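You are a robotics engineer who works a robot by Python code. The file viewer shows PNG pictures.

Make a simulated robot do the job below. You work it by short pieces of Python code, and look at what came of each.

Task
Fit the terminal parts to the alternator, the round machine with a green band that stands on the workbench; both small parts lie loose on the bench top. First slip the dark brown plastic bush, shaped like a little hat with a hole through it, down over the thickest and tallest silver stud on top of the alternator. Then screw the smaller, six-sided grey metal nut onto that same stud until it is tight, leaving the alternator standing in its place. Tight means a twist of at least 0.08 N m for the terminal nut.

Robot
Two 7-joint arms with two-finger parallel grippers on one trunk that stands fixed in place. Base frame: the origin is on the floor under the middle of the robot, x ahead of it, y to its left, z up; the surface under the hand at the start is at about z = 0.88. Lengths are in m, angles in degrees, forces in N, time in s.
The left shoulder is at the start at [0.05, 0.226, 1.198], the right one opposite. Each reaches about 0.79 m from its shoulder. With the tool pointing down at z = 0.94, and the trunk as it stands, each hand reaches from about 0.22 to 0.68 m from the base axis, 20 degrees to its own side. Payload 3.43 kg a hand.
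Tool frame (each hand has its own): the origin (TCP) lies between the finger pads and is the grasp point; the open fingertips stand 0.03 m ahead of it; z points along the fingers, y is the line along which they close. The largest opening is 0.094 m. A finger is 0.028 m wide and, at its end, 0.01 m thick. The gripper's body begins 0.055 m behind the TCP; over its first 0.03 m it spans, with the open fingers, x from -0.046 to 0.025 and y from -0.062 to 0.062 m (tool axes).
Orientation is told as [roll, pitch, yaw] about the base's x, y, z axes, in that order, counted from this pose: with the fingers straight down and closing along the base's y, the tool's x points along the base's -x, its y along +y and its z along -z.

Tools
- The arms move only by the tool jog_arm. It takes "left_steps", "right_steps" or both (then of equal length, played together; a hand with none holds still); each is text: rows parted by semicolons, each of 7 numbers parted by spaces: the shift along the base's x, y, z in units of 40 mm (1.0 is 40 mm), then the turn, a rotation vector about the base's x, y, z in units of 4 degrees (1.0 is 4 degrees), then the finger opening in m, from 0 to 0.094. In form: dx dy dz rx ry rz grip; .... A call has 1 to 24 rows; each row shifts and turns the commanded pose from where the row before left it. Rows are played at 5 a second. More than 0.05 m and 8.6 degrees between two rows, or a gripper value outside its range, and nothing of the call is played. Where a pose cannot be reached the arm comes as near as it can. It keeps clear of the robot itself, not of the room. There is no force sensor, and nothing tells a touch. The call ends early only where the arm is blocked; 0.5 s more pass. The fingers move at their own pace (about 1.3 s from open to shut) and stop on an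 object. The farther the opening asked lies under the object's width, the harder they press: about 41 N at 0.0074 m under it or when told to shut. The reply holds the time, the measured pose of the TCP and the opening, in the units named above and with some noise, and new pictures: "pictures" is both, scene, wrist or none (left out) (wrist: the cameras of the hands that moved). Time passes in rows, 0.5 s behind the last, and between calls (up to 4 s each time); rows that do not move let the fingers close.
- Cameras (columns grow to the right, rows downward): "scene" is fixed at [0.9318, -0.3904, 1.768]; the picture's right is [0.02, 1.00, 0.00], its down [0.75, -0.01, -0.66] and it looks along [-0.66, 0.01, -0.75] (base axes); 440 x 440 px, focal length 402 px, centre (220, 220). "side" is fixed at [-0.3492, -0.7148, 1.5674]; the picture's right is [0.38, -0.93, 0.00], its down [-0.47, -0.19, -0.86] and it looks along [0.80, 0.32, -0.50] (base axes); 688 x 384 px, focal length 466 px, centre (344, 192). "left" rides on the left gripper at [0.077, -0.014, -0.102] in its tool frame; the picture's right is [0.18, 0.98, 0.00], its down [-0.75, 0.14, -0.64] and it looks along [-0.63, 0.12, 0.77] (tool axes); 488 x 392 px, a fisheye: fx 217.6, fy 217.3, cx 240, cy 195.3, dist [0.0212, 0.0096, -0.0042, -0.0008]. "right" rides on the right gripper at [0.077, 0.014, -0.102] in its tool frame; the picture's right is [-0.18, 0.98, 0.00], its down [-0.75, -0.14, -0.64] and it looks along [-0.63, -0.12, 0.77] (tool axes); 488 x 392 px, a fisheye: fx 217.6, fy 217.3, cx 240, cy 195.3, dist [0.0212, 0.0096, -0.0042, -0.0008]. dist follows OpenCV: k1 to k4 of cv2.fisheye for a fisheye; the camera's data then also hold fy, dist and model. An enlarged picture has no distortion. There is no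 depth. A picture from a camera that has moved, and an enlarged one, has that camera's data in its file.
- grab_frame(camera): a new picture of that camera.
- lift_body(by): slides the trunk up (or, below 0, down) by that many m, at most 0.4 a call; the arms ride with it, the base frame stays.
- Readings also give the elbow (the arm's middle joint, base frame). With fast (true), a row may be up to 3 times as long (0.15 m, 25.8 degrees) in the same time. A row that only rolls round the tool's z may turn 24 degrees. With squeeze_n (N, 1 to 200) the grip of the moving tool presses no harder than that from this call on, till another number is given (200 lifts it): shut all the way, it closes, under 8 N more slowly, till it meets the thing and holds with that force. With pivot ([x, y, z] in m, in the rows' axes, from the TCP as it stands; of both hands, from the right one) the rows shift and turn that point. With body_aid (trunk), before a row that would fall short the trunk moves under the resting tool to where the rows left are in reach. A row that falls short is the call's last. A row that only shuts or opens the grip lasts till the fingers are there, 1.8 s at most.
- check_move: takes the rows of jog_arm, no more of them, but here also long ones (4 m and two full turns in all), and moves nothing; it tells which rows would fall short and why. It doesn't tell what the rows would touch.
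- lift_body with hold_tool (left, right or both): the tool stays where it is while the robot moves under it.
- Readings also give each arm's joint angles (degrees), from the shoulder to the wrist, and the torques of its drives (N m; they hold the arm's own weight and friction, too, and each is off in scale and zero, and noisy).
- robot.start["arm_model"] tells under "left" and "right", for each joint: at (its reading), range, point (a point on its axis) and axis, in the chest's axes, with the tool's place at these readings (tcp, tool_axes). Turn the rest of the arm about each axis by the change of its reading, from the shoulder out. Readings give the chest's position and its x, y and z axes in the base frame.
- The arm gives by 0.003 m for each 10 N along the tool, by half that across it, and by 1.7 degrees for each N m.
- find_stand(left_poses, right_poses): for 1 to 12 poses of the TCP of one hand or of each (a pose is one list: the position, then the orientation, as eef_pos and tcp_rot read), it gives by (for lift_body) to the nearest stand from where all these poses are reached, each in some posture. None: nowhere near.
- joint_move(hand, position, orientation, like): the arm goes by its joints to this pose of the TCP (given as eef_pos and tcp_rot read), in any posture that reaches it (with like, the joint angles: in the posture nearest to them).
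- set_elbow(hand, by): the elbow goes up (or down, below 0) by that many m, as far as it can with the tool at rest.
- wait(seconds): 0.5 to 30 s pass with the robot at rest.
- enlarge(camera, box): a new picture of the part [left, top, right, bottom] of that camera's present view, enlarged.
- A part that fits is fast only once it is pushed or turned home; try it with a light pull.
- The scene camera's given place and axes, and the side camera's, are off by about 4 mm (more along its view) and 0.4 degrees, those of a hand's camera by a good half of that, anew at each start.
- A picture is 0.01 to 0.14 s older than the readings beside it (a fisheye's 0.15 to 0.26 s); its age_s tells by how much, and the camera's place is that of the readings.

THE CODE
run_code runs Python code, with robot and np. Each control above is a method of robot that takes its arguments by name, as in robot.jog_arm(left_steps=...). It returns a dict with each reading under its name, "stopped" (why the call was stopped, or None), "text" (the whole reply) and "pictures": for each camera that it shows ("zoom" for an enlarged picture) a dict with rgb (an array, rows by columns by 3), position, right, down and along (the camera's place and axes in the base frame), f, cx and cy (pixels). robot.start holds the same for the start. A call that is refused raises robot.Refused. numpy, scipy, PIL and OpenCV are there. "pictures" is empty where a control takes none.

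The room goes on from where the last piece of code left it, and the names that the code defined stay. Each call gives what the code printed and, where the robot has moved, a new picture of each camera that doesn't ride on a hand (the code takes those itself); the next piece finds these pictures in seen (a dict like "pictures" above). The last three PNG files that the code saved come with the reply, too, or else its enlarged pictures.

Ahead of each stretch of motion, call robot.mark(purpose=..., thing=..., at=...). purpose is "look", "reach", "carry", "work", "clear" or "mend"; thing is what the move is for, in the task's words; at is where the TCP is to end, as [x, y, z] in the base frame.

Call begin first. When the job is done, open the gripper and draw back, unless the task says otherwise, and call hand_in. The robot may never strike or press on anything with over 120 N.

Request:
begin()

```text
The code runs in /workdir/runs/start0.
t: 0.0
left_eef_pos: [0.3438, -0.0464, 1.2734]
left_tcp_rot: [-0.1, 0.0, 0.0]
left_width: 0.094
left_joint angles: [125.0, 4.6, -80.8, 80.9, -56.2, 105.2, -96.0]
left_joint torques: [10.56, 3.66, 4.02, -2.05, 0.03, -0.03, 0.0]
left_elbow: [0.2981, 0.2288, 1.3736]
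right_eef_pos: [0.3764, -0.3876, 1.2714]
right_tcp_rot: [0.0, 0.0, -0.1]
right_width: 0.0941
right_joint angles: [-7.9, 130.3, 24.2, 90.3, 130.8, -100.3, 15.9]
right_joint torques: [7.51, 7.47, 4.49, -3.69, 0.08, -0.09, 0.01]
right_elbow: [0.0953, -0.4519, 1.3936]
trunk travel left (down, up): [-0.225, 0.042]
chest position: [0.0002, 0.0003, 1.1979]
chest axes: [[1.0, 0.0004, 0.0], [-0.0004, 1.0, 0.0], [0.0, 0.0, 1.0]]
at 0 s; pictures: scene, side
```

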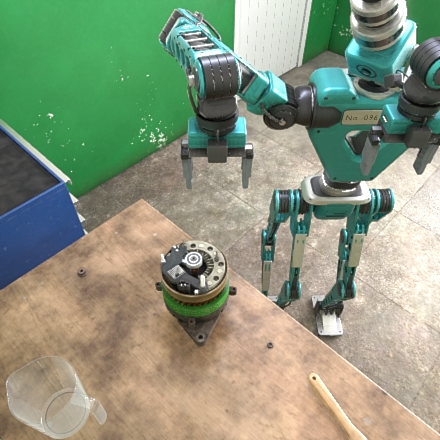

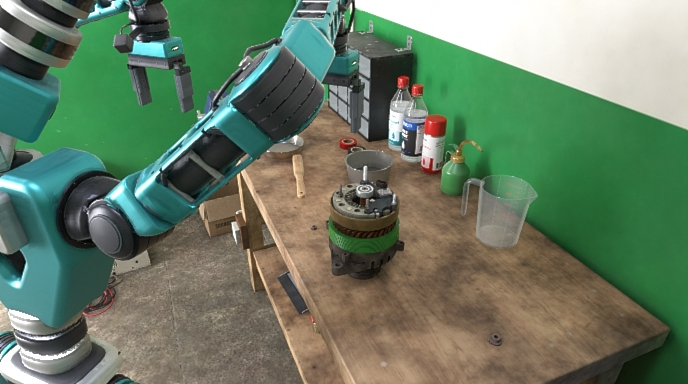

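```python
import numpy as np
from PIL import Image
print(robot.start.keys())
print(robot.start['arm_model'])
for k,v in robot.start['pictures'].items():
    print(k,{a:b for a,b in v.items() if a!='rgb'})
def save(p,n):
    Image.fromarray(p['rgb']).save(n)
Z={}
r=robot.enlarge(camera='scene',box=[150,220,240,310]); Z['s_alt']=r['pictures']['zoom']; save(Z['s_alt'],'a.png')
print(r['text'])
print({a:b for a,b in Z['s_alt'].items() if a!='rgb'}, Z['s_alt']['rgb'].shape)
r=robot.enlarge(camera='side',box=[320,155,410,245]); Z['d_alt']=r['pictures']['zoom']; save(Z['d_alt'],'b.png')
r=robot.grab_frame(camera='right'); save(r['pictures']['right'],'c.png'); Z['r0']=r['pictures']['right']
print({a:b for a,b in Z['r0'].items() if a!='rgb'})
```

```text
dict_keys(['stopped', 'text', 't', 'left_eef_pos', 'left_tcp_rot', 'left_width', 'left_joint angles', 'left_joint torques', 'left_elbow', 'right_eef_pos', 'right_tcp_rot', 'right_width', 'right_joint angles', 'right_joint torques', 'right_elbow', 'trunk travel left (down, up)', 'chest position', 'chest axes', 'pictures', 'arm_model'])
{'left': {'at': [125.01, 4.56, -80.84, 80.93, -56.17, 105.2, -95.95], 'range': [[-66.0, 170.0], [-23.0, 147.0], [-147.0, 147.0], [2.0, 144.0], [-164.0, 164.0], [-115.0, 115.0], [-172.0, 172.0]], 'point': [[0.05, 0.1612, 0.0], [0.05, 0.2256, 0.0], [0.1244, 0.2329, 0.0521], [0.2975, 0.2301, 0.1773], [0.3233, 0.1445, 0.2128], [0.3436, -0.0473, 0.2654], [0.3437, -0.0474, 0.2104]], 'axis': [[0.0, -1.0, 0.0], [-0.5738, 0.0, 0.819], [-0.8164, -0.0794, -0.572], [0.5768, -0.1587, -0.8013], [-0.1019, 0.9593, -0.2633], [0.9944, 0.1056, 0.0], [-0.0002, 0.0012, 1.0]], 'slides': [False, False, False, False, False, False, False], 'tcp': [0.3437, -0.0475, 0.0754], 'tool_axes': [[-1.0, -0.0019, -0.0002], [-0.0019,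 1.0, -0.0012], [0.0002, -0.0012, -1.0]]}, 'right': {'at': [-7.9, 130.34, 24.15, 90.35, 130.76, -100.35, 15.88], 'range': [[-66.0, 170.0], [-23.0, 147.0], [-147.0, 147.0], [2.0, 144.0], [-164.0, 164.0], [-115.0, 115.0], [-172.0, 172.0]], 'point': [[0.05, -0.1612, 0.0], [0.05, -0.2256, 0.0], [0.0581, -0.2951, 0.0584], [0.096, -0.4519, 0.1985], [0.1869, -0.4417, 0.2282], [0.376, -0.3879, 0.2641], [0.376, -0.3879, 0.2091]], 'axis': [[0.0, -1.0, 0.0], [-0.9905, 0.0, 0.1374], [0.0889, -0.7622, 0.6412], [-0.3097, 0.5906, 0.7451], [0.9461, 0.2695, 0.1797], [0.2739, -0.9617, 0.0], [0.0, 0.0, -1.0]], 'slides': [False, False, False, False, False, False, False], 'tcp': [0.376, -0.3879, 0.0741], 'tool_axes': [[-1.0, -0.0003, 0.0], [-0.0003, 1.0, 0.0], [0.0, 0.0, -1.0]]}}
scene {'position': array([ 0.9318, -0.3904,  1.768 ]), 'right': array([0.0166, 0.9999, 0.    ]), 'down': array([ 0.751 , -0.0125, -0.6602]), 'along': array([-0.6601,  0.011 , -0.7511]), 'f': 402.1, 'cx': 220.0, 'cy': 220.0, 'age_s': 0.04}
right {'position': array([ 0.3004, -0.3734,  1.3737]), 'right': array([1.837e-01, 9.829e-01, 9.000e-04]), 'down': array([ 0.753 , -0.1413,  0.6427]), 'along': array([ 0.632 , -0.1173, -0.7661]), 'f': 217.6, 'cx': 240.0, 'cy': 195.3, 'fy': 217.3, 'dist': array([ 0.0212,  0.0096, -0.0042, -0.0008]), 'model': 'fisheye', 'age_s': 0.198}
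left {'position': array([ 0.2653, -0.0613,  1.3751]), 'right': array([-0.1863,  0.9825,  0.0013]), 'down': array([0.7537, 0.1421, 0.6418]), 'along': array([ 0.6304,  0.1206, -0.7669]), 'f': 217.6, 'cx': 240.0, 'cy': 195.3, 'fy': 217.3, 'dist': array([ 0.0212,  0.0096, -0.0042, -0.0008]), 'model': 'fisheye', 'age_s': 0.2}
side {'position': array([-0.3492, -0.7148,  1.5674]), 'right': array([ 0.3757, -0.9267,  0.    ]), 'down': array([-0.4677, -0.1896, -0.8633]), 'along': array([ 0.8   ,  0.3243, -0.5047]), 'f': 466.5, 'cx': 344.0, 'cy': 192.0, 'age_s': 0.031}
4.89 times; it has an f, cx and cy of its own
{'position': array([ 0.9318, -0.3904,  1.768 ]), 'right': array([0.0166, 0.9999, 0.    ]), 'down': array([ 0.751 , -0.0125, -0.6602]), 'along': array([-0.6601,  0.011 , -0.7511]), 'f': 1965.9, 'cx': 342.2, 'cy': -0.0, 'age_s': 0.04} (440, 440, 3)
{'position': array([ 0.3004, -0.3734,  1.3737]), 'right': array([1.837e-01, 9.829e-01, 9.000e-04]), 'down': array([ 0.753 , -0.1413,  0.6427]), 'along': array([ 0.632 , -0.1173, -0.7661]), 'f': 217.6, 'cx': 240.0, 'cy': 195.3, 'fy': 217.3, 'dist': array([ 0.0212,  0.0096, -0.0042, -0.0008]), 'model': 'fisheye', 'age_s': 0.198}
at 0 s; pictures: a.png, b.png, c.png
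```

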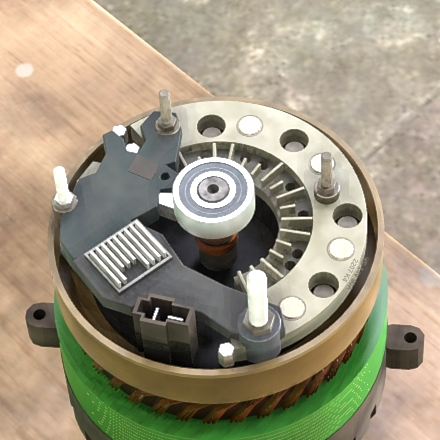

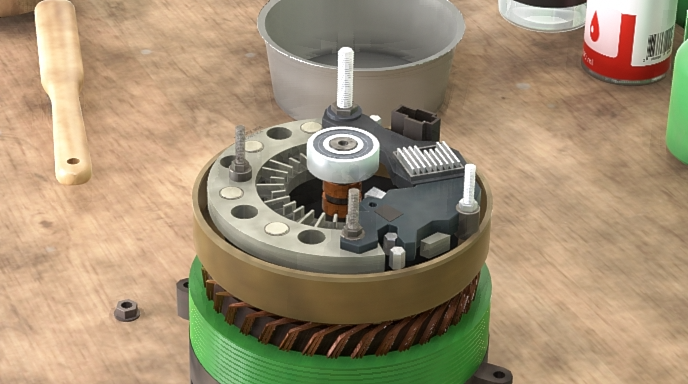

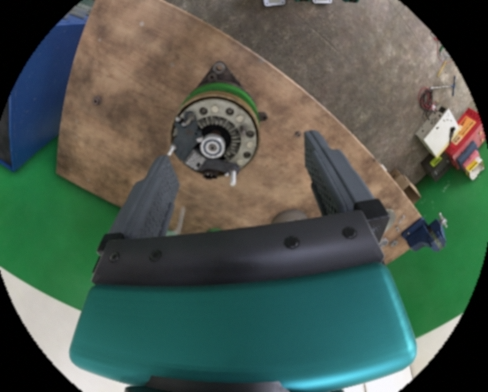

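```python
def zoom(cam,c,h,name=None):
    r=robot.enlarge(camera=cam,box=[c[0]-h,c[1]-h,c[0]+h,c[1]+h]); p=r['pictures']['zoom']
    if name: save(p,name)
    return p
def mont(ps,name,scale=1):
    h=max(p['rgb'].shape[0] for p in ps)
    im=np.concatenate([np.pad(p['rgb'],((0,h-p['rgb'].shape[0]),(0,0),(0,0))) for p in ps],1)
    I=Image.fromarray(im)
    if scale!=1: I=I.resize((int(I.width*scale),int(I.height*scale)),Image.LANCZOS)
    I.save(name)
Z['s_bush']=zoom('scene',(82,272),18); Z['d_bush']=zoom('side',(495,339),18)
Z['s_nut']=zoom('scene',(270,345),18); Z['d_nut']=zoom('side',(314,227),18)
Z['s_stud']=zoom('scene',(203,283),18); Z['d_stud']=zoom('side',(365,175),18)
for n in ['bush','nut','stud']:
    mont([Z['s_'+n],Z['d_'+n]],n+'.png')
    for c in 'sd':
        p=Z[c+'_'+n]; print(c,n,p['rgb'].shape,p['f'],p['cx'],p['cy'])
```

```text
s bush (440, 440, 3) 4914.7 1906.7 -415.6
d bush (384, 688, 3) 4975.6 -1266.7 -1376.0
s nut (440, 440, 3) 4914.7 -391.1 -1307.8
d nut (384, 688, 3) 4975.6 664.0 -181.3
s stud (440, 440, 3) 4914.7 427.8 -550.0
d stud (384, 688, 3) 4975.6 120.0 373.3
at 0 s; pictures: bush.png, nut.png, stud.png
```

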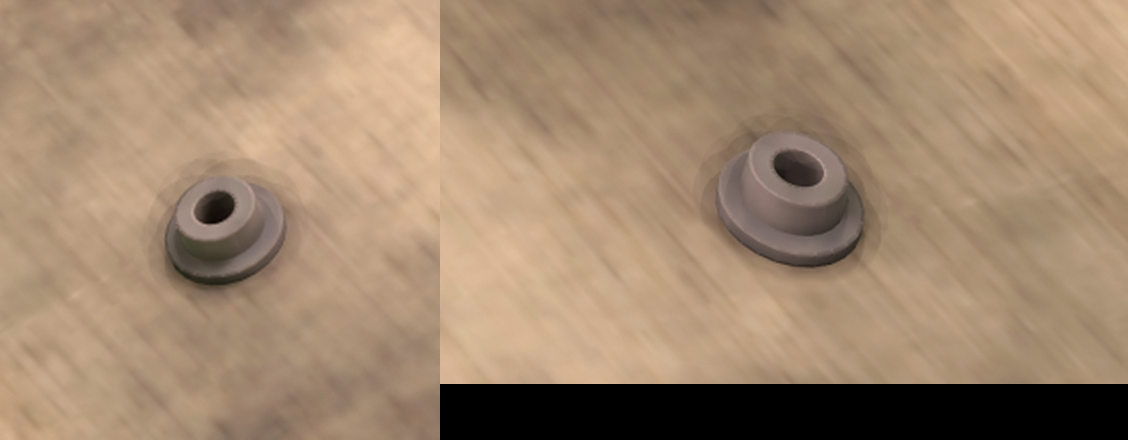

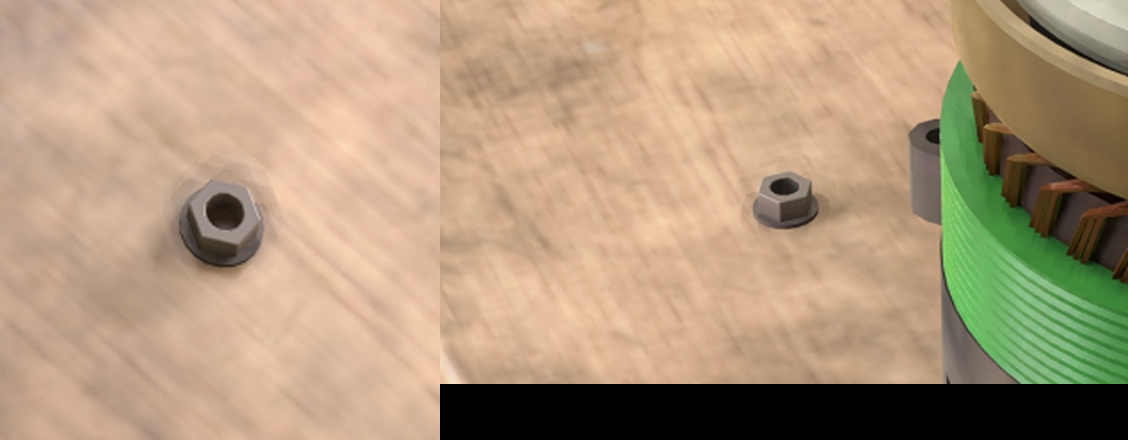

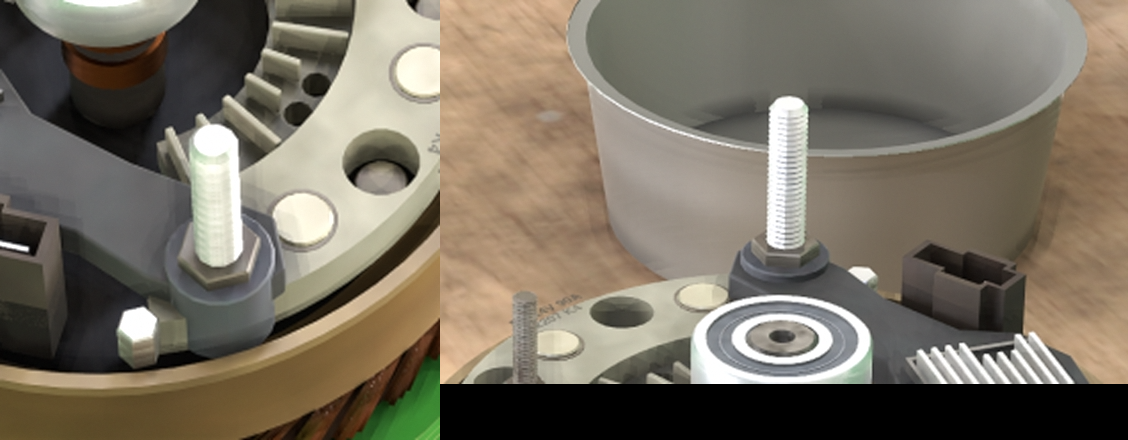

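```python
import cv2
def ray(p,u,v):
    if p.get('model')=='fisheye':
        K=np.array([[p['f'],0,p['cx']],[0,p['fy'],p['cy']],[0,0,1]])
        x,y=cv2.fisheye.undistortPoints(np.array([[[u,v]]],float),K,np.array(p['dist']))[0,0]
    else:
        x,y=(u-p['cx'])/p['f'],(v-p['cy'])/p.get('fy',p['f'])
    d=x*np.array(p['right'])+y*np.array(p['down'])+np.array(p['along'])
    return np.array(p['position']),d/np.linalg.norm(d)
def proj(p,X):
    d=np.array(X)-p['position']; c=np.array([d@p['right'],d@p['down'],d@p['along']])
    if p.get('model')=='fisheye':
        K=np.array([[p['f'],0,p['cx']],[0,p['fy'],p['cy']],[0,0,1]])
        return cv2.fisheye.distortPoints((c[:2]/c[2]).reshape(1,1,2),K,np.array(p['dist']))[0,0]
    return np.array([p['cx']+p['f']*c[0]/c[2],p['cy']+p.get('fy',p['f'])*c[1]/c[2]])
def tri(*rays):
    A=np.zeros((3,3));b=np.zeros(3)
    for o,d in rays:
        M=np.eye(3)-np.outer(d,d);A+=M;b+=M@o
    X=np.linalg.solve(A,b)
    return X,[np.linalg.norm(np.cross(X-o,d)) for o,d in rays]
def onz(r,z):
    o,d=r; return o+d*(z-o[2])/d[2]
np.set_printoptions(precision=4,suppress=True)
for n,k,a,b in [('studtop','stud',(214,143),(348,104)),('studbase','stud',(219,254),(346,243)),('bushtop','bush',(214,207),(358,167)),('nuttop','nut',(224,211),(345,187))]:
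    print(n,tri(ray(Z['s_'+k],*a),ray(Z['d_'+k],*b)))
for n,a,b in [('bearing',(213,188),(343,143)),('st1',(165,94),(353,190)),('st2',(59,170),(470,167)),('st3',(325,155),(240,128))]:
    print(n,tri(ray(Z['s_alt'],*a),ray(Z['d_alt'],*b)))
```

```text
studtop (array([ 0.4979, -0.4191,  1.1069]), [np.float64(0.0019444511759759188), np.float64(0.0019444511759759576)])
studbase (array([ 0.4983, -0.4193,  1.0747]), [np.float64(0.0019342177901652325), np.float64(0.001934217790165036)])
bushtop (array([ 0.3317, -0.7451,  0.8901]), [np.float64(0.0023080093872578224), np.float64(0.00230800938725784)])
nuttop (array([ 0.5392, -0.2699,  0.8861]), [np.float64(0.001736140866499979), np.float64(0.0017361408664999176)])
bearing (array([ 0.4402, -0.439 ,  1.0878]), [np.float64(0.001970682194537131), np.float64(0.001970682194537254)])
st1 (array([ 0.3927, -0.461 ,  1.0929]), [np.float64(0.0018867026914376173), np.float64(0.0018867026914375735)])
st2 (array([ 0.433 , -0.5045,  1.0927]), [np.float64(0.0021319723067372356), np.float64(0.0021319723067374824)])
st3 (array([ 0.4272, -0.3908,  1.0928]), [np.float64(0.0016030151925775472), np.float64(0.0016030151925773815)])
at 0 s; pictures: none, as the robot has not moved
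```

```python
P={'stud':np.array([0.4979,-0.4191,1.1069]),'bush':np.array([0.3317,-0.7451,0.8901]),'nut':np.array([0.5392,-0.2699,0.8861])}
L0=robot.grab_frame(camera='left')['pictures']['left']; save(L0,'l.png')
for n in P:
    for cam,p0 in (('right',Z['r0']),('left',L0)):
        c=proj(p0,P[n]); print(n,cam,c)
        Z[cam[0]+'_'+n]=zoom(cam,[int(round(c[0])),int(round(c[1]))],25)
mont([Z['r_'+n] for n in P],'a.png'); mont([Z['l_'+n] for n in P],'b.png')
for n in P:
    for c in 'rl':
        p=Z[c+'_'+n]; print(n,c,p['rgb'].shape,proj(p,P[n]),p['f'],p['cx'],p['cy'],p['along'])
for yaw in (0,-30,-60):
    print(yaw,robot.find_stand(right_poses=[[0.332,-0.745,0.912,0,0,yaw]])['text'])
print(robot.find_stand(right_poses=[[0.332,-0.745,0.912,0,0,0],[0.539,-0.27,0.91,0,0,0],[0.498,-0.419,1.16,0,0,0],[0.498,-0.419,1.10,0,0,0]])['text'])
```

```text
stud right [234.2316 184.7253]
stud left [ 39.0975 171.1046]
bush right [ 95.5021 101.2251]
bush left [ 7.7572 73.9276]
Traceback (most recent call last):
  File "code4", line 7, in <module>
    Z[cam[0]+'_'+n]=zoom(cam,[int(round(c[0])),int(round(c[1]))],25)
                    ~~~~^^^^^^^^^^^^^^^^^^^^^^^^^^^^^^^^^^^^^^^^^^^^
  File "code2", line 3, in zoom
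    r=robot.enlarge(camera=cam,box=[c[0]-h,c[1]-h,c[0]+h,c[1]+h]); p=r['pictures']['zoom']
Refused: -17 is not a number from 0 to 488
at 0 s; pictures: l.png
```

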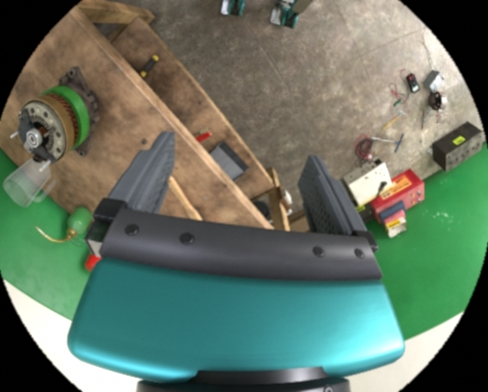

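```python
for n in P:
    for cam,p0 in (('right',Z['r0']),('left',L0)):
        if n=='bush' and cam=='left': continue
        c=proj(p0,P[n])
        Z[cam[0]+'_'+n]=zoom(cam,[int(round(c[0])),int(round(c[1]))],25)
mont([Z['r_'+n] for n in P],'a.png'); mont([Z['l_'+n] for n in ('stud','nut')],'b.png')
for n in P:
    for c in 'rl':
        if c+'_'+n not in Z: continue
        p=Z[c+'_'+n]; print(n,c,p['rgb'].shape,proj(p,P[n]),p['f'],p['cx'],p['cy'],p['along'])
for yaw in (0,-30,-60):
    print(yaw,robot.find_stand(right_poses=[[0.332,-0.745,0.912,0,0,yaw]])['text'])
print(robot.find_stand(right_poses=[[0.332,-0.745,0.912,0,0,0],[0.539,-0.27,0.91,0,0,0],[0.498,-0.419,1.16,0,0,0],[0.498,-0.419,1.10,0,0,0]])['text'])
```

```text
stud r (488, 488, 3) [246.9934 243.2221] 1820.5 295.3 331.9 [ 0.632  -0.1173 -0.7661]
stud l (488, 488, 3) [286.5405 261.6156] 784.1 1288.9 382.5 [ 0.6304  0.1206 -0.7669]
bush r (488, 488, 3) [275.9241 273.6081] 1039.0 1138.1 835.7 [ 0.632  -0.1173 -0.7661]
nut r (488, 488, 3) [227.164  262.4167] 1812.6 -286.4 786.7 [ 0.632  -0.1173 -0.7661]
nut l (488, 488, 3) [263.8842 260.3218] 1583.0 1041.3 675.5 [ 0.6304  0.1206 -0.7669]
0 by: None
-30 by: None
-60 by: None
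by: None
at 0 s; pictures: scene, side, a.png, b.png
```

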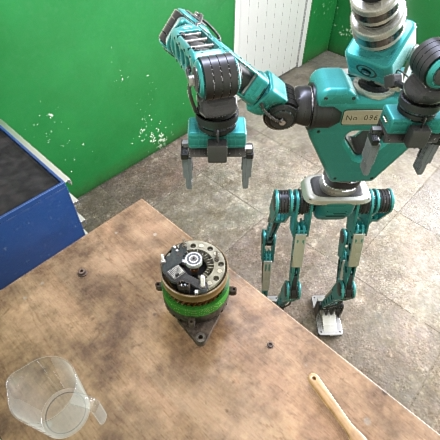

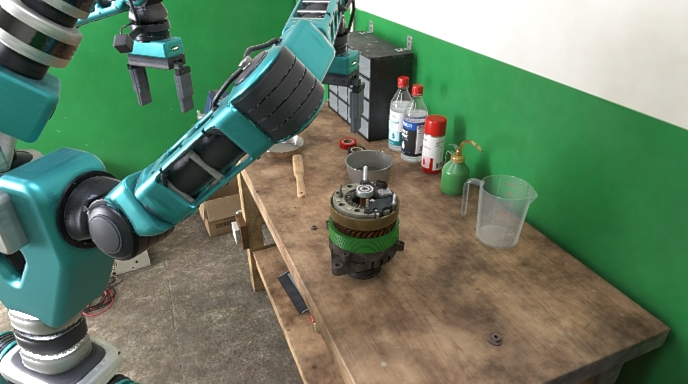

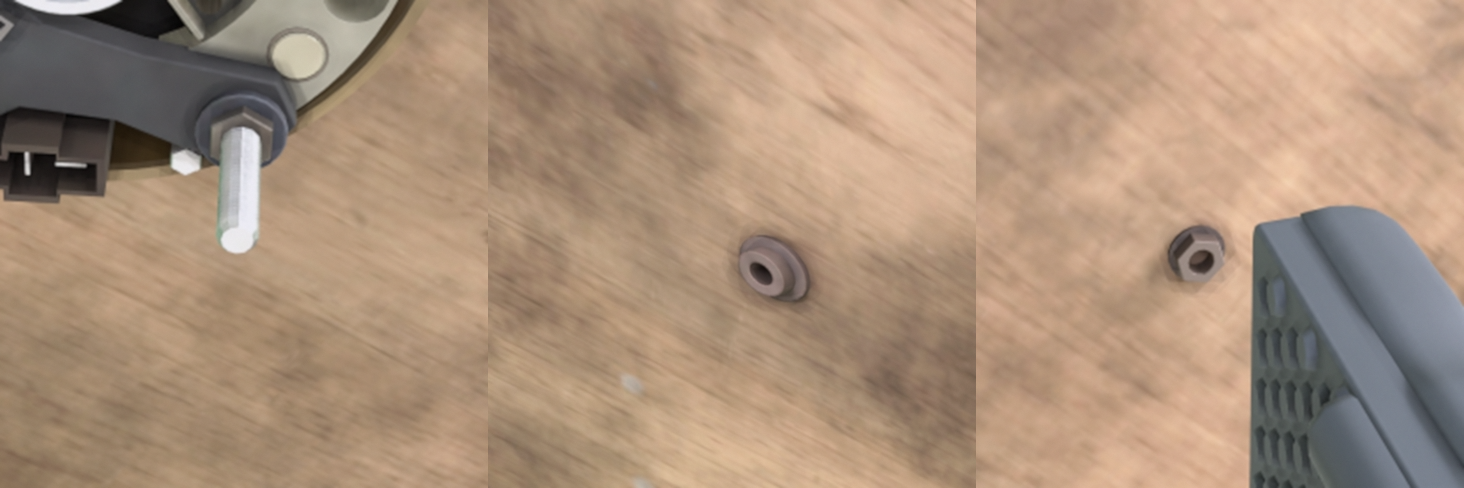

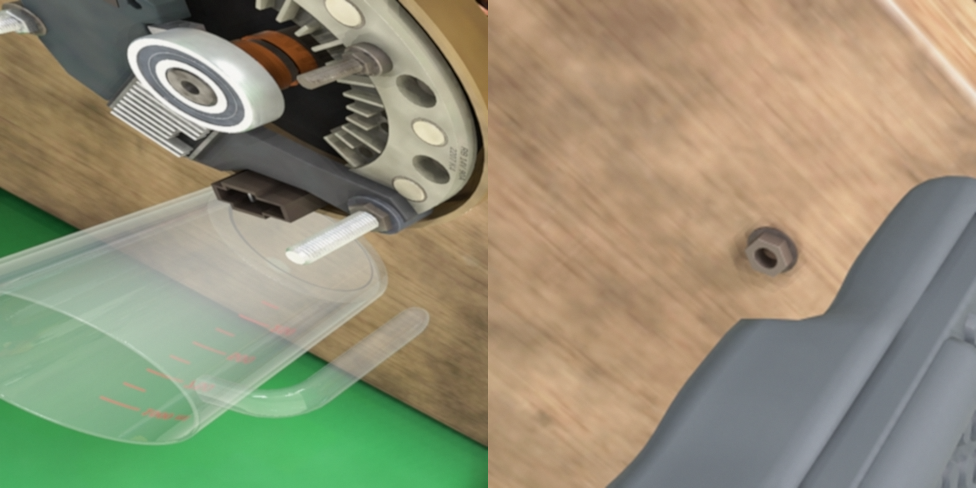

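```python
from scipy.spatial.transform import Rotation as Rot
from scipy.optimize import least_squares
R0=np.diag([-1.,1,-1])
def Rt(rpy): return Rot.from_euler('xyz',rpy,degrees=True).as_matrix()@R0
AM=robot.start['arm_model']['right']
def fk(q,chest=np.array([0.0002,0.0003,1.1979])):
    T=np.eye(4); pts=[]
    for i in range(7):
        a=np.array(AM['axis'][i]);p=np.array(AM['point'][i]); a=a/np.linalg.norm(a)
        pts.append((T@np.r_[p,1])[:3]+chest)
        R=Rot.from_rotvec(a*np.radians(q[i]-AM['at'][i])).as_matrix()
        M=np.eye(4);M[:3,:3]=R;M[:3,3]=p-R@p
        T=T@M
    return (T@np.r_[AM['tcp'],1])[:3]+chest, T[:3,:3]@np.array(AM['tool_axes']).T, pts
q=np.array(AM['at'])
for e in (2,10,20,30,40,60,90):
    qq=q.copy(); qq[3]=e; _,_,pts=fk(qq); print(e,np.linalg.norm(pts[5]-pts[1]))
for lean in (0,4,6,8,10,12):
    print(lean,robot.find_stand(right_poses=[[0.332,-0.745,0.912,0,-lean,-60]])['text'])
Z['s_f']=zoom('scene',(217,170),40); Z['r_fl']=zoom('right',(165,175),40); Z['r_fr']=zoom('right',(320,155),40)
mont([Z['s_f'],Z['r_fl'],Z['r_fr']],'a.png')
Z['d_f']=zoom('side',(160,90),35); Z['d_f2']=zoom('side',(350,110),35)
mont([Z['d_f'],Z['d_f2']],'b.png')
```

```text
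2 0.5984022016496374
10 0.5990085610991239
20 0.5956647687040899
30 0.587788876803132
40 0.5754408776646287
60 0.5377381733358415
90 0.4510574653065325
0 by: None
4 by: None
6 by: None
8 by: -0.1
10 by: -0.1
12 by: -0.1
at 0 s; pictures: scene, side, a.png, b.png
```

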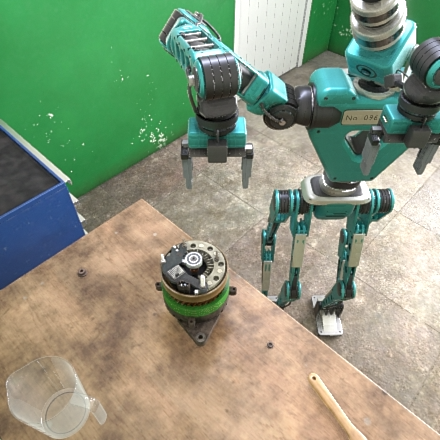

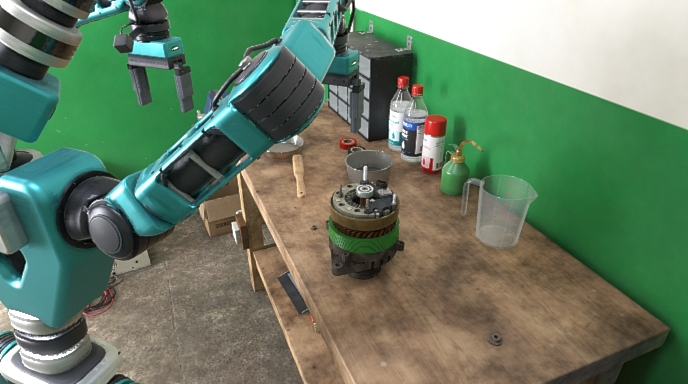

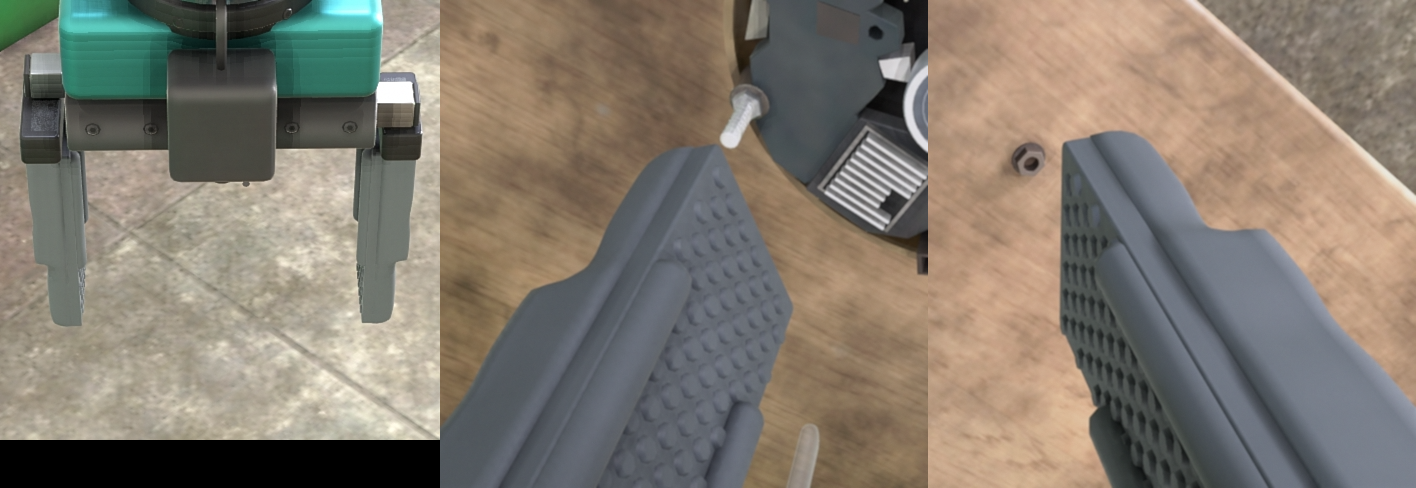

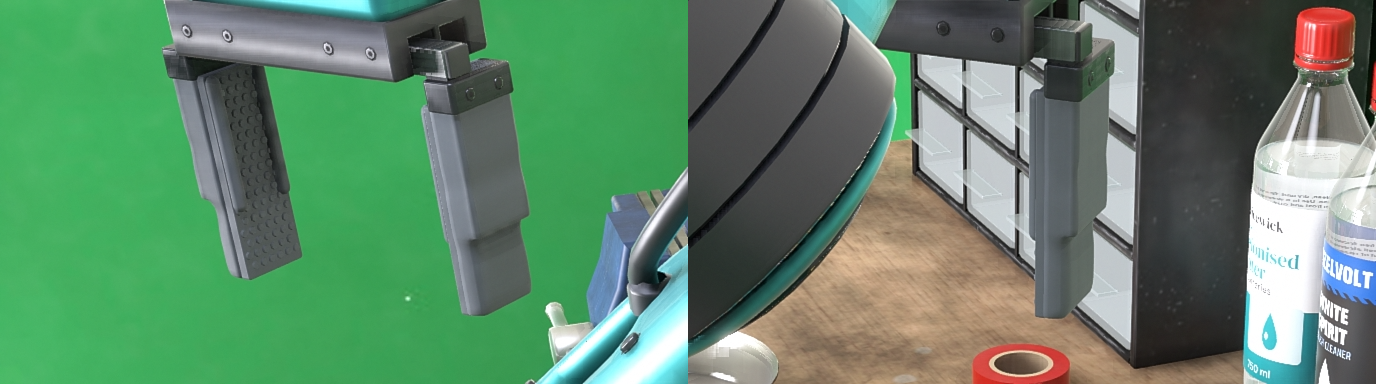

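```python
from PIL import ImageDraw
S=robot.start
def pose(r,h='right'): return np.array(r[h+'_eef_pos']),Rt(r[h+'_tcp_rot'])
def corners(r,h='right',w=None,hx=0.014):
    p,R=pose(r,h); w=r[h+'_width'] if w is None else w
    return [p+R@np.array([sx*hx,sy*w/2,0.03]) for sy in(-1,1) for sx in (-1,1)]
def over(p,pts,col=(255,0,0)):
    I=Image.fromarray(p['rgb']); d=ImageDraw.Draw(I)
    for X in pts:
        u,v=proj(p,X); d.line([u-4,v,u+4,v],fill=col); d.line([u,v-4,u,v+4],fill=col)
    q=dict(p); q['rgb']=np.array(I); return q
cr=corners(S); cl=corners(S,'left')
mont([over(Z[k],cr) for k in ('s_f','r_fl','r_fr')],'a.png')
mont([over(Z['d_f'],cl),over(Z['d_f2'],cr)],'b.png')
for k in ('s_f','r_fl','r_fr','d_f2'): print(k,[proj(Z[k],X).round(1) for X in cr])
print([proj(Z['d_f'],X).round(1) for X in cl])
p,R=pose(S); print(R.T@(Z['r0']['position']-p), R.T@Z['r0']['right'],R.T@Z['r0']['down'],R.T@Z['r0']['along'])
print(Z['r_fl']['position'],Z['r_fr']['position'],Z['r0']['position'],Z['r_stud']['position'])
for lean in (14,16,18,20,24):
    print(lean,robot.find_stand(right_poses=[[0.332,-0.745,0.912,0,-lean,-60]])['text'])
```

```text
s_f [array([ 80. , 323.2]), array([ 82.5, 267. ]), array([356.4, 320.4]), array([352.3, 264.3])]
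r_fl [array([372.4, 304.7]), array([297.7, 136.6]), array([1026.4,  204.4]), array([1030.4,    9.9])]
r_fr [array([-484.2,  418.8]), array([-555.4,  258.7]), array([138.8, 323.2]), array([142.6, 138. ])]
d_f2 [array([366.2, 286.7]), array([334.9, 317.6]), array([110.2, 246.8]), array([ 73.4, 275.6])]
[array([500.5, 287.2]), array([449.8, 312.7]), array([295.7, 254.9]), array([241.8, 278.8])]
[ 0.076   0.0141 -0.1023] [-0.182   0.9832 -0.0009] [-0.7532 -0.14   -0.6427] [-0.6322 -0.1162  0.7661]
[ 0.3004 -0.3734  1.3737] [ 0.3004 -0.3734  1.3737] [ 0.3004 -0.3734  1.3737] [ 0.3004 -0.3734  1.3737]
14 by: -0.1
16 by: -0.1
18 by: -0.1
20 by: -0.1
24 by: -0.1
at 0 s; pictures: scene, side, a.png, b.png
```

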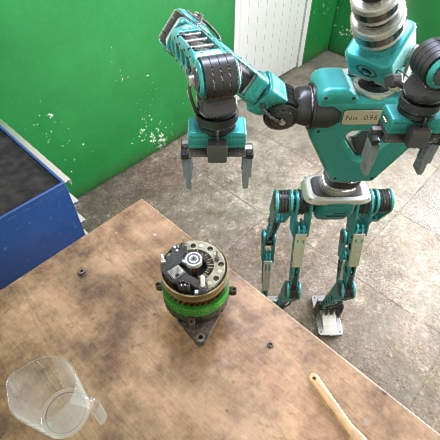

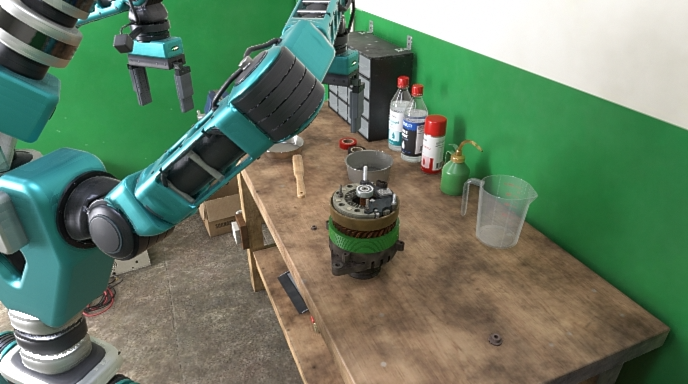

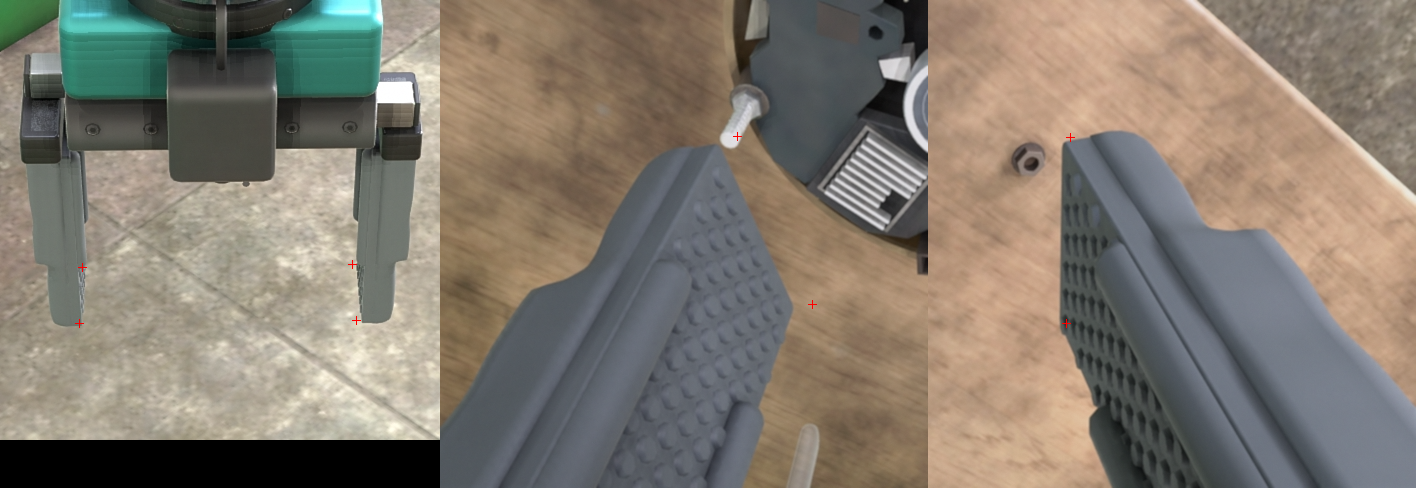

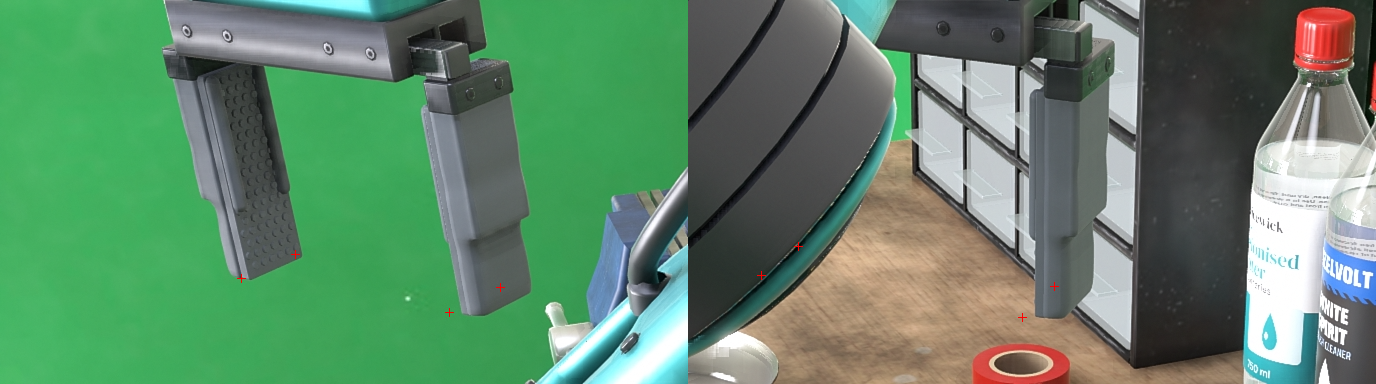

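```python
# bundle adjustment: obs = (camera name, picture, point name or callable, pixel, sigma in mm)
OBS=[]
def corr(p,c):
    B=np.array([p['right'],p['down'],p['along']]).T
    U,_,Vt=np.linalg.svd(B); B=U@Vt
    q=dict(p); q['position']=np.array(p['position'])+B@c[:3]
    B2=B@Rot.from_rotvec(c[3:]).as_matrix()
    q['right'],q['down'],q['along']=B2.T
    return q
def add(cam,p,name,uv,s=0.3): OBS.append((cam,{k:v for k,v in p.items() if k!='rgb'},name,np.array(uv,float),s))
for n,k,a,b in [('stud','stud',(214,143),(348,104)),('bush','bush',(214,207),(358,167)),('nut','nut',(224,211),(345,187)),
    ('bearing','alt',(213,188),(343,143)),('st1','alt',(165,94),(353,190)),('st2','alt',(59,170),(470,167)),('st3','alt',(325,155),(240,128))]:
    s=0.3 if k!='alt' else 0.6
    add('scene',Z['s_'+k],n,a,s); add('side',Z['d_'+k],n,b,s)
add('right',Z['r_stud'],'stud',(237,239));add('right',Z['r_bush'],'bush',(273,273),0.5);add('right',Z['r_nut'],'nut',(225,259),0.4)
add('right',Z['r_fl'],'st2',(290,140),0.6)
add('left',Z['l_stud'],'stud',(295,257),0.6);add('left',Z['l_nut'],'nut',(278,258),0.4);add('left',Z['l_stud'],'bearing',(189,87),0.6);add('left',Z['l_stud'],'st3',(302,80),0.8)
pr=(np.array([0.3762,-0.3878,1.2718]),Rt([0,0,-0.05])); pl=(np.array([0.3438,-0.0468,1.2733]),Rt([-0.05,0,0.05]))
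def tip(pR,w,sx,sy): return ('tip',pR[0],pR[1],w,sx,sy)
add('scene',Z['s_f'],tip(pr,.094,-1,-1),(80,325),0.5);add('scene',Z['s_f'],tip(pr,.094,-1,1),(362,322),0.5)
add('right',Z['r_fl'],tip(pr,.094,-1,-1),(352,306),0.4);add('right',Z['r_fl'],tip(pr,.094,1,-1),(277,145),0.4)
add('right',Z['r_fr'],tip(pr,.094,-1,1),(132,327),0.4);add('right',Z['r_fr'],tip(pr,.094,1,1),(135,143),0.4)
add('side',Z['d_f'],tip(pl,.094,-1,1),(302,256),0.6);add('side',Z['d_f'],tip(pl,.094,1,1),(251,279),0.6);add('side',Z['d_f'],tip(pl,.094,1,-1),(463,315),0.8)
add('side',Z['d_f2'],tip(pr,.094,1,-1),(347,317),0.6)
CAMS=['scene','side','right','left']
PT=dict(P); PT.update(bearing=[0.44,-0.439,1.088],st1=[0.3927,-0.461,1.093],st2=[0.433,-0.5045,1.093],st3=[0.427,-0.391,1.093])
CAL={}
def ba(verbose=False):
    names=sorted({o[2] for o in OBS if isinstance(o[2],str)})
    sig={'scene':np.r_[.003,.003,.005,[np.radians(.3)]*3],'side':np.r_[.003,.003,.005,[np.radians(.3)]*3],'right':np.r_[.0017,.0017,.003,[np.radians(.18)]*3],'left':np.r_[.0017,.0017,.003,[np.radians(.18)]*3]}
    def un(x):
        C={c:x[6*i:6*i+6]*sig[c] for i,c in enumerate(CAMS)}
        g=np.array([0.0135,0.001,0.03])+x[24:27]*np.array([.001,.001,.0005])
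        X={n:np.array(PT[n])+x[27+3*i:30+3*i]*.001 for i,n in enumerate(names)}
        return C,g,X
    def res(x):
        C,g,X=un(x); out=list(x[:27])
        for cam,p,n,uv,s in OBS:
            if isinstance(n,str): W=X[n]
            else: W=n[1]+n[2]@np.array([n[4]*g[0],n[5]*(n[3]/2+g[1]),g[2]])
            q=corr(p,C[cam]); o,d=ray(q,*uv); e=np.cross(W-o,d)*1000/s
            out+=list(e)
        out+=list(x[27:]*0.01)
        return np.array(out)
    r=least_squares(res,np.zeros(27+3*len(names)),diff_step=None)
    C,g,X=un(r.x); CAL.update(C); CAL['g']=g; PT.update(X)
    cov=np.linalg.inv(r.jac.T@r.jac); sd=np.sqrt(np.diag(cov))
    print('cost',r.cost,'g',g)
    for i,n in enumerate(names): print(n,X[n],sd[27+3*i:30+3*i].round(2))
    for c in CAMS: print(c,(C[c][:3]*1000).round(1),np.degrees(C[c][3:]).round(2))
    if verbose:
        for i,o in enumerate(OBS): print(o[0],o[2] if isinstance(o[2],str) else 'tip',round(np.linalg.norm(r.fun[27+3*i:30+3*i])*o[4],2),end='; ')
ba(True)
def rows_from(ps,Rs,gs):
    out=[]
    for i in range(1,len(ps)):
        d=(ps[i]-ps[i-1])/0.04; w=np.degrees(Rot.from_matrix(Rs[i]@Rs[i-1].T).as_rotvec())/4
        out.append(' '.join('%.5f'%v for v in [*d,*w,gs[i]]))
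    return '; '.join(out)
for lean in (8,12,16):
    print(robot.check_move(right_steps=rows_from([pr[0],np.array([.33,-.66,1.15]),np.array([.33,-.74,0.97]),np.array([.33,-.74,0.912])],[pr[1],Rt([0,-lean,-50]),Rt([0,-lean,-60]),Rt([0,-lean,-60])],[.094,.04,.04,.04]))['text'])
```

```text
cost 3.923654434536114 g [0.0137 0.0011 0.0301]
bearing [ 0.4388 -0.4383  1.0878] [0.74 0.59 0.93]
bush [ 0.3315 -0.7447  0.8897] [1.02 1.15 1.32]
nut [ 0.5381 -0.2683  0.8853] [1.06 0.69 1.56]
st1 [ 0.3913 -0.4605  1.093 ] [0.81 0.62 0.93]
st2 [ 0.4321 -0.504   1.0927] [0.67 0.64 0.92]
st3 [ 0.4255 -0.3902  1.0928] [0.74 0.55 0.92]
stud [ 0.4965 -0.4185  1.1068] [0.65 0.44 0.82]
scene [-1.3 -1.2 -3.1] [-0.01  0.01 -0.1 ]
side [-0.7 -0.3 -0.7] [-0.04 -0.13  0.03]
right [ 1.6 -0.5 -0.6] [-0.01  0.06 -0.06]
left [-0.8  0.4 -1.1] [ 0.07 -0.1  -0.1 ]
scene stud 0.2; side stud 0.07; scene bush 0.01; side bush 0.02; scene nut 0.09; side nut 0.02; scene bearing 0.11; side bearing 0.08; scene st1 0.04; side st1 0.04; scene st2 0.16; side st2 0.2; scene st3 0.18; side st3 0.19; right stud 0.19; right bush 0.04; right nut 0.12; right st2 0.21; left stud 0.28; left nut 0.11; left bearing 0.12; left st3 0.08; scene tip 0.17; scene tip 0.1; right tip 0.27; right tip 0.06; right tip 0.35; right tip 0.15; side tip 0.21; side tip 0.31; side tip 0.34; side tip 0.12; every row is in reach
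every row is in reach
every row is in reach
at 0 s; pictures: scene, side
```

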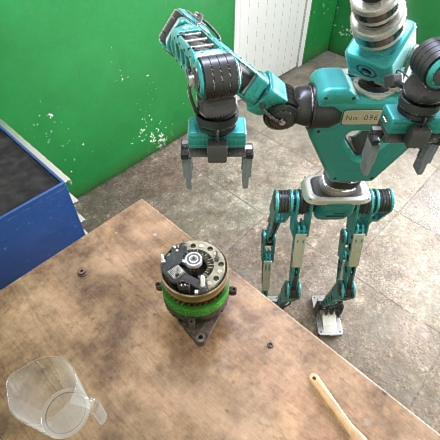

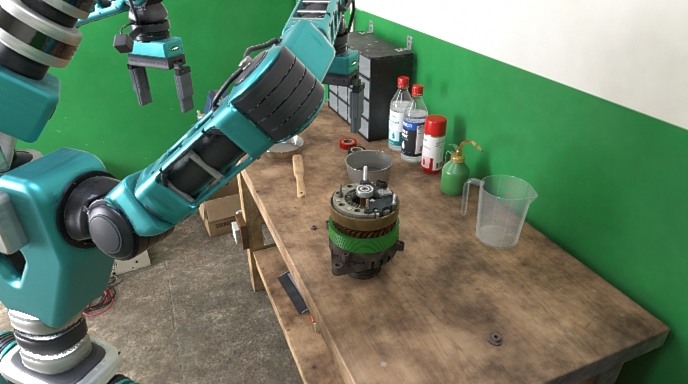

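```python
def cp(p,cam): return corr(p,CAL[cam])
def circ(c,r,n=(0,0,1),N=48,ph=0):
    n=np.array(n,float); n/=np.linalg.norm(n); a=np.array([1.,0,0]); a=a-n*(a@n); a/=np.linalg.norm(a); b=np.cross(n,a)
    t=np.radians(ph)+np.linspace(0,2*np.pi,N+1); return [np.array(c)+r*(np.cos(k)*a+np.sin(k)*b) for k in t]
def draw(p,cam,curves,sc=2,crop=None,cols=None):
    q=cp(p,cam); I=Image.fromarray(p['rgb']); I=I.resize((I.width*sc,I.height*sc),Image.BICUBIC); d=ImageDraw.Draw(I)
    cols=cols or [(255,0,0),(0,255,0),(0,128,255),(255,255,0),(255,0,255),(0,255,255)]
    for i,c in enumerate(curves):
        uv=[tuple((proj(q,X)+0.5)*sc-0.5) for X in c]
        if len(uv)>10:
            for u,v in uv: d.ellipse([u-.6,v-.6,u+.6,v+.6],fill=cols[i%len(cols)])
        else: d.line(uv,fill=cols[i%len(cols)])
    if crop is not None:
        u,v=proj(q,crop[0])*sc; h=crop[1]; I=I.crop((int(u-h),int(v-h),int(u+h),int(v+h)))
    return {'rgb':np.array(I)}
ez=np.array([0,0,1.])
b=PT['bush']
cs=[circ(b,.0043),circ(b,.008),circ(b-ez*.008,.008),circ(b-ez*.008,.012),circ(b-ez*.0105,.012)]
mont([draw(Z['s_bush'],'scene',cs,3,(b,260)),draw(Z['d_bush'],'side',cs,3,(b-ez*.005,260))],'a.png')
b=PT['nut']
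cs=[circ(b,.0035),circ(b,.0075,N=6,ph=10),circ(b-ez*.0065,.008),circ(b-ez*.0075,.008)]
mont([draw(Z['s_nut'],'scene',cs,4,(b,260)),draw(Z['d_nut'],'side',cs,4,(b,260))],'b.png')
b=PT['stud']
cs=[circ(b,.004),circ(b-ez*.032,.004),circ(b-ez*.032,.0075,N=6)]
mont([draw(Z['s_stud'],'scene',cs,2,(b-ez*.016,260)),draw(Z['d_stud'],'side',cs,2,(b-ez*.016,260)),draw(Z['r_stud'],'right',cs,2,(b-ez*.016,260))],'c.png')
for lean in (0,2,4,6,8):
    R=Rt([0,-lean,-60]); g=np.array([.3315,-.7447,.883])-0.03*R[:,2]
    print(lean,robot.check_move(right_steps=rows_from([pr[0],np.array([.33,-.66,1.1]),g+ez*.03,g],[pr[1],Rt([0,-lean,-50]),R,R],[.094,.04,.04,.04]))['text'])
```

```text
0 right hand would fall short: row 2, 3 (row 2: joint 1, 5 at its end (1 is at the shoulder); short by 0.013 m and 1.0 degrees; another posture of the arm reaches the last pose; with body_aid the robot looks for a place from which the rows are in reach)
2 right hand would fall short: row 3 (row 3: joint 1, 5 at its end (1 is at the shoulder); short by 0.03 m and 0.0 degrees; another posture of the arm reaches the last pose; with body_aid the robot looks for a place from which the rows are in reach)
4 every row is in reach
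6 every row is in reach
8 every row is in reach
at 0 s; pictures: scene, side, a.png, b.png, c.png
```

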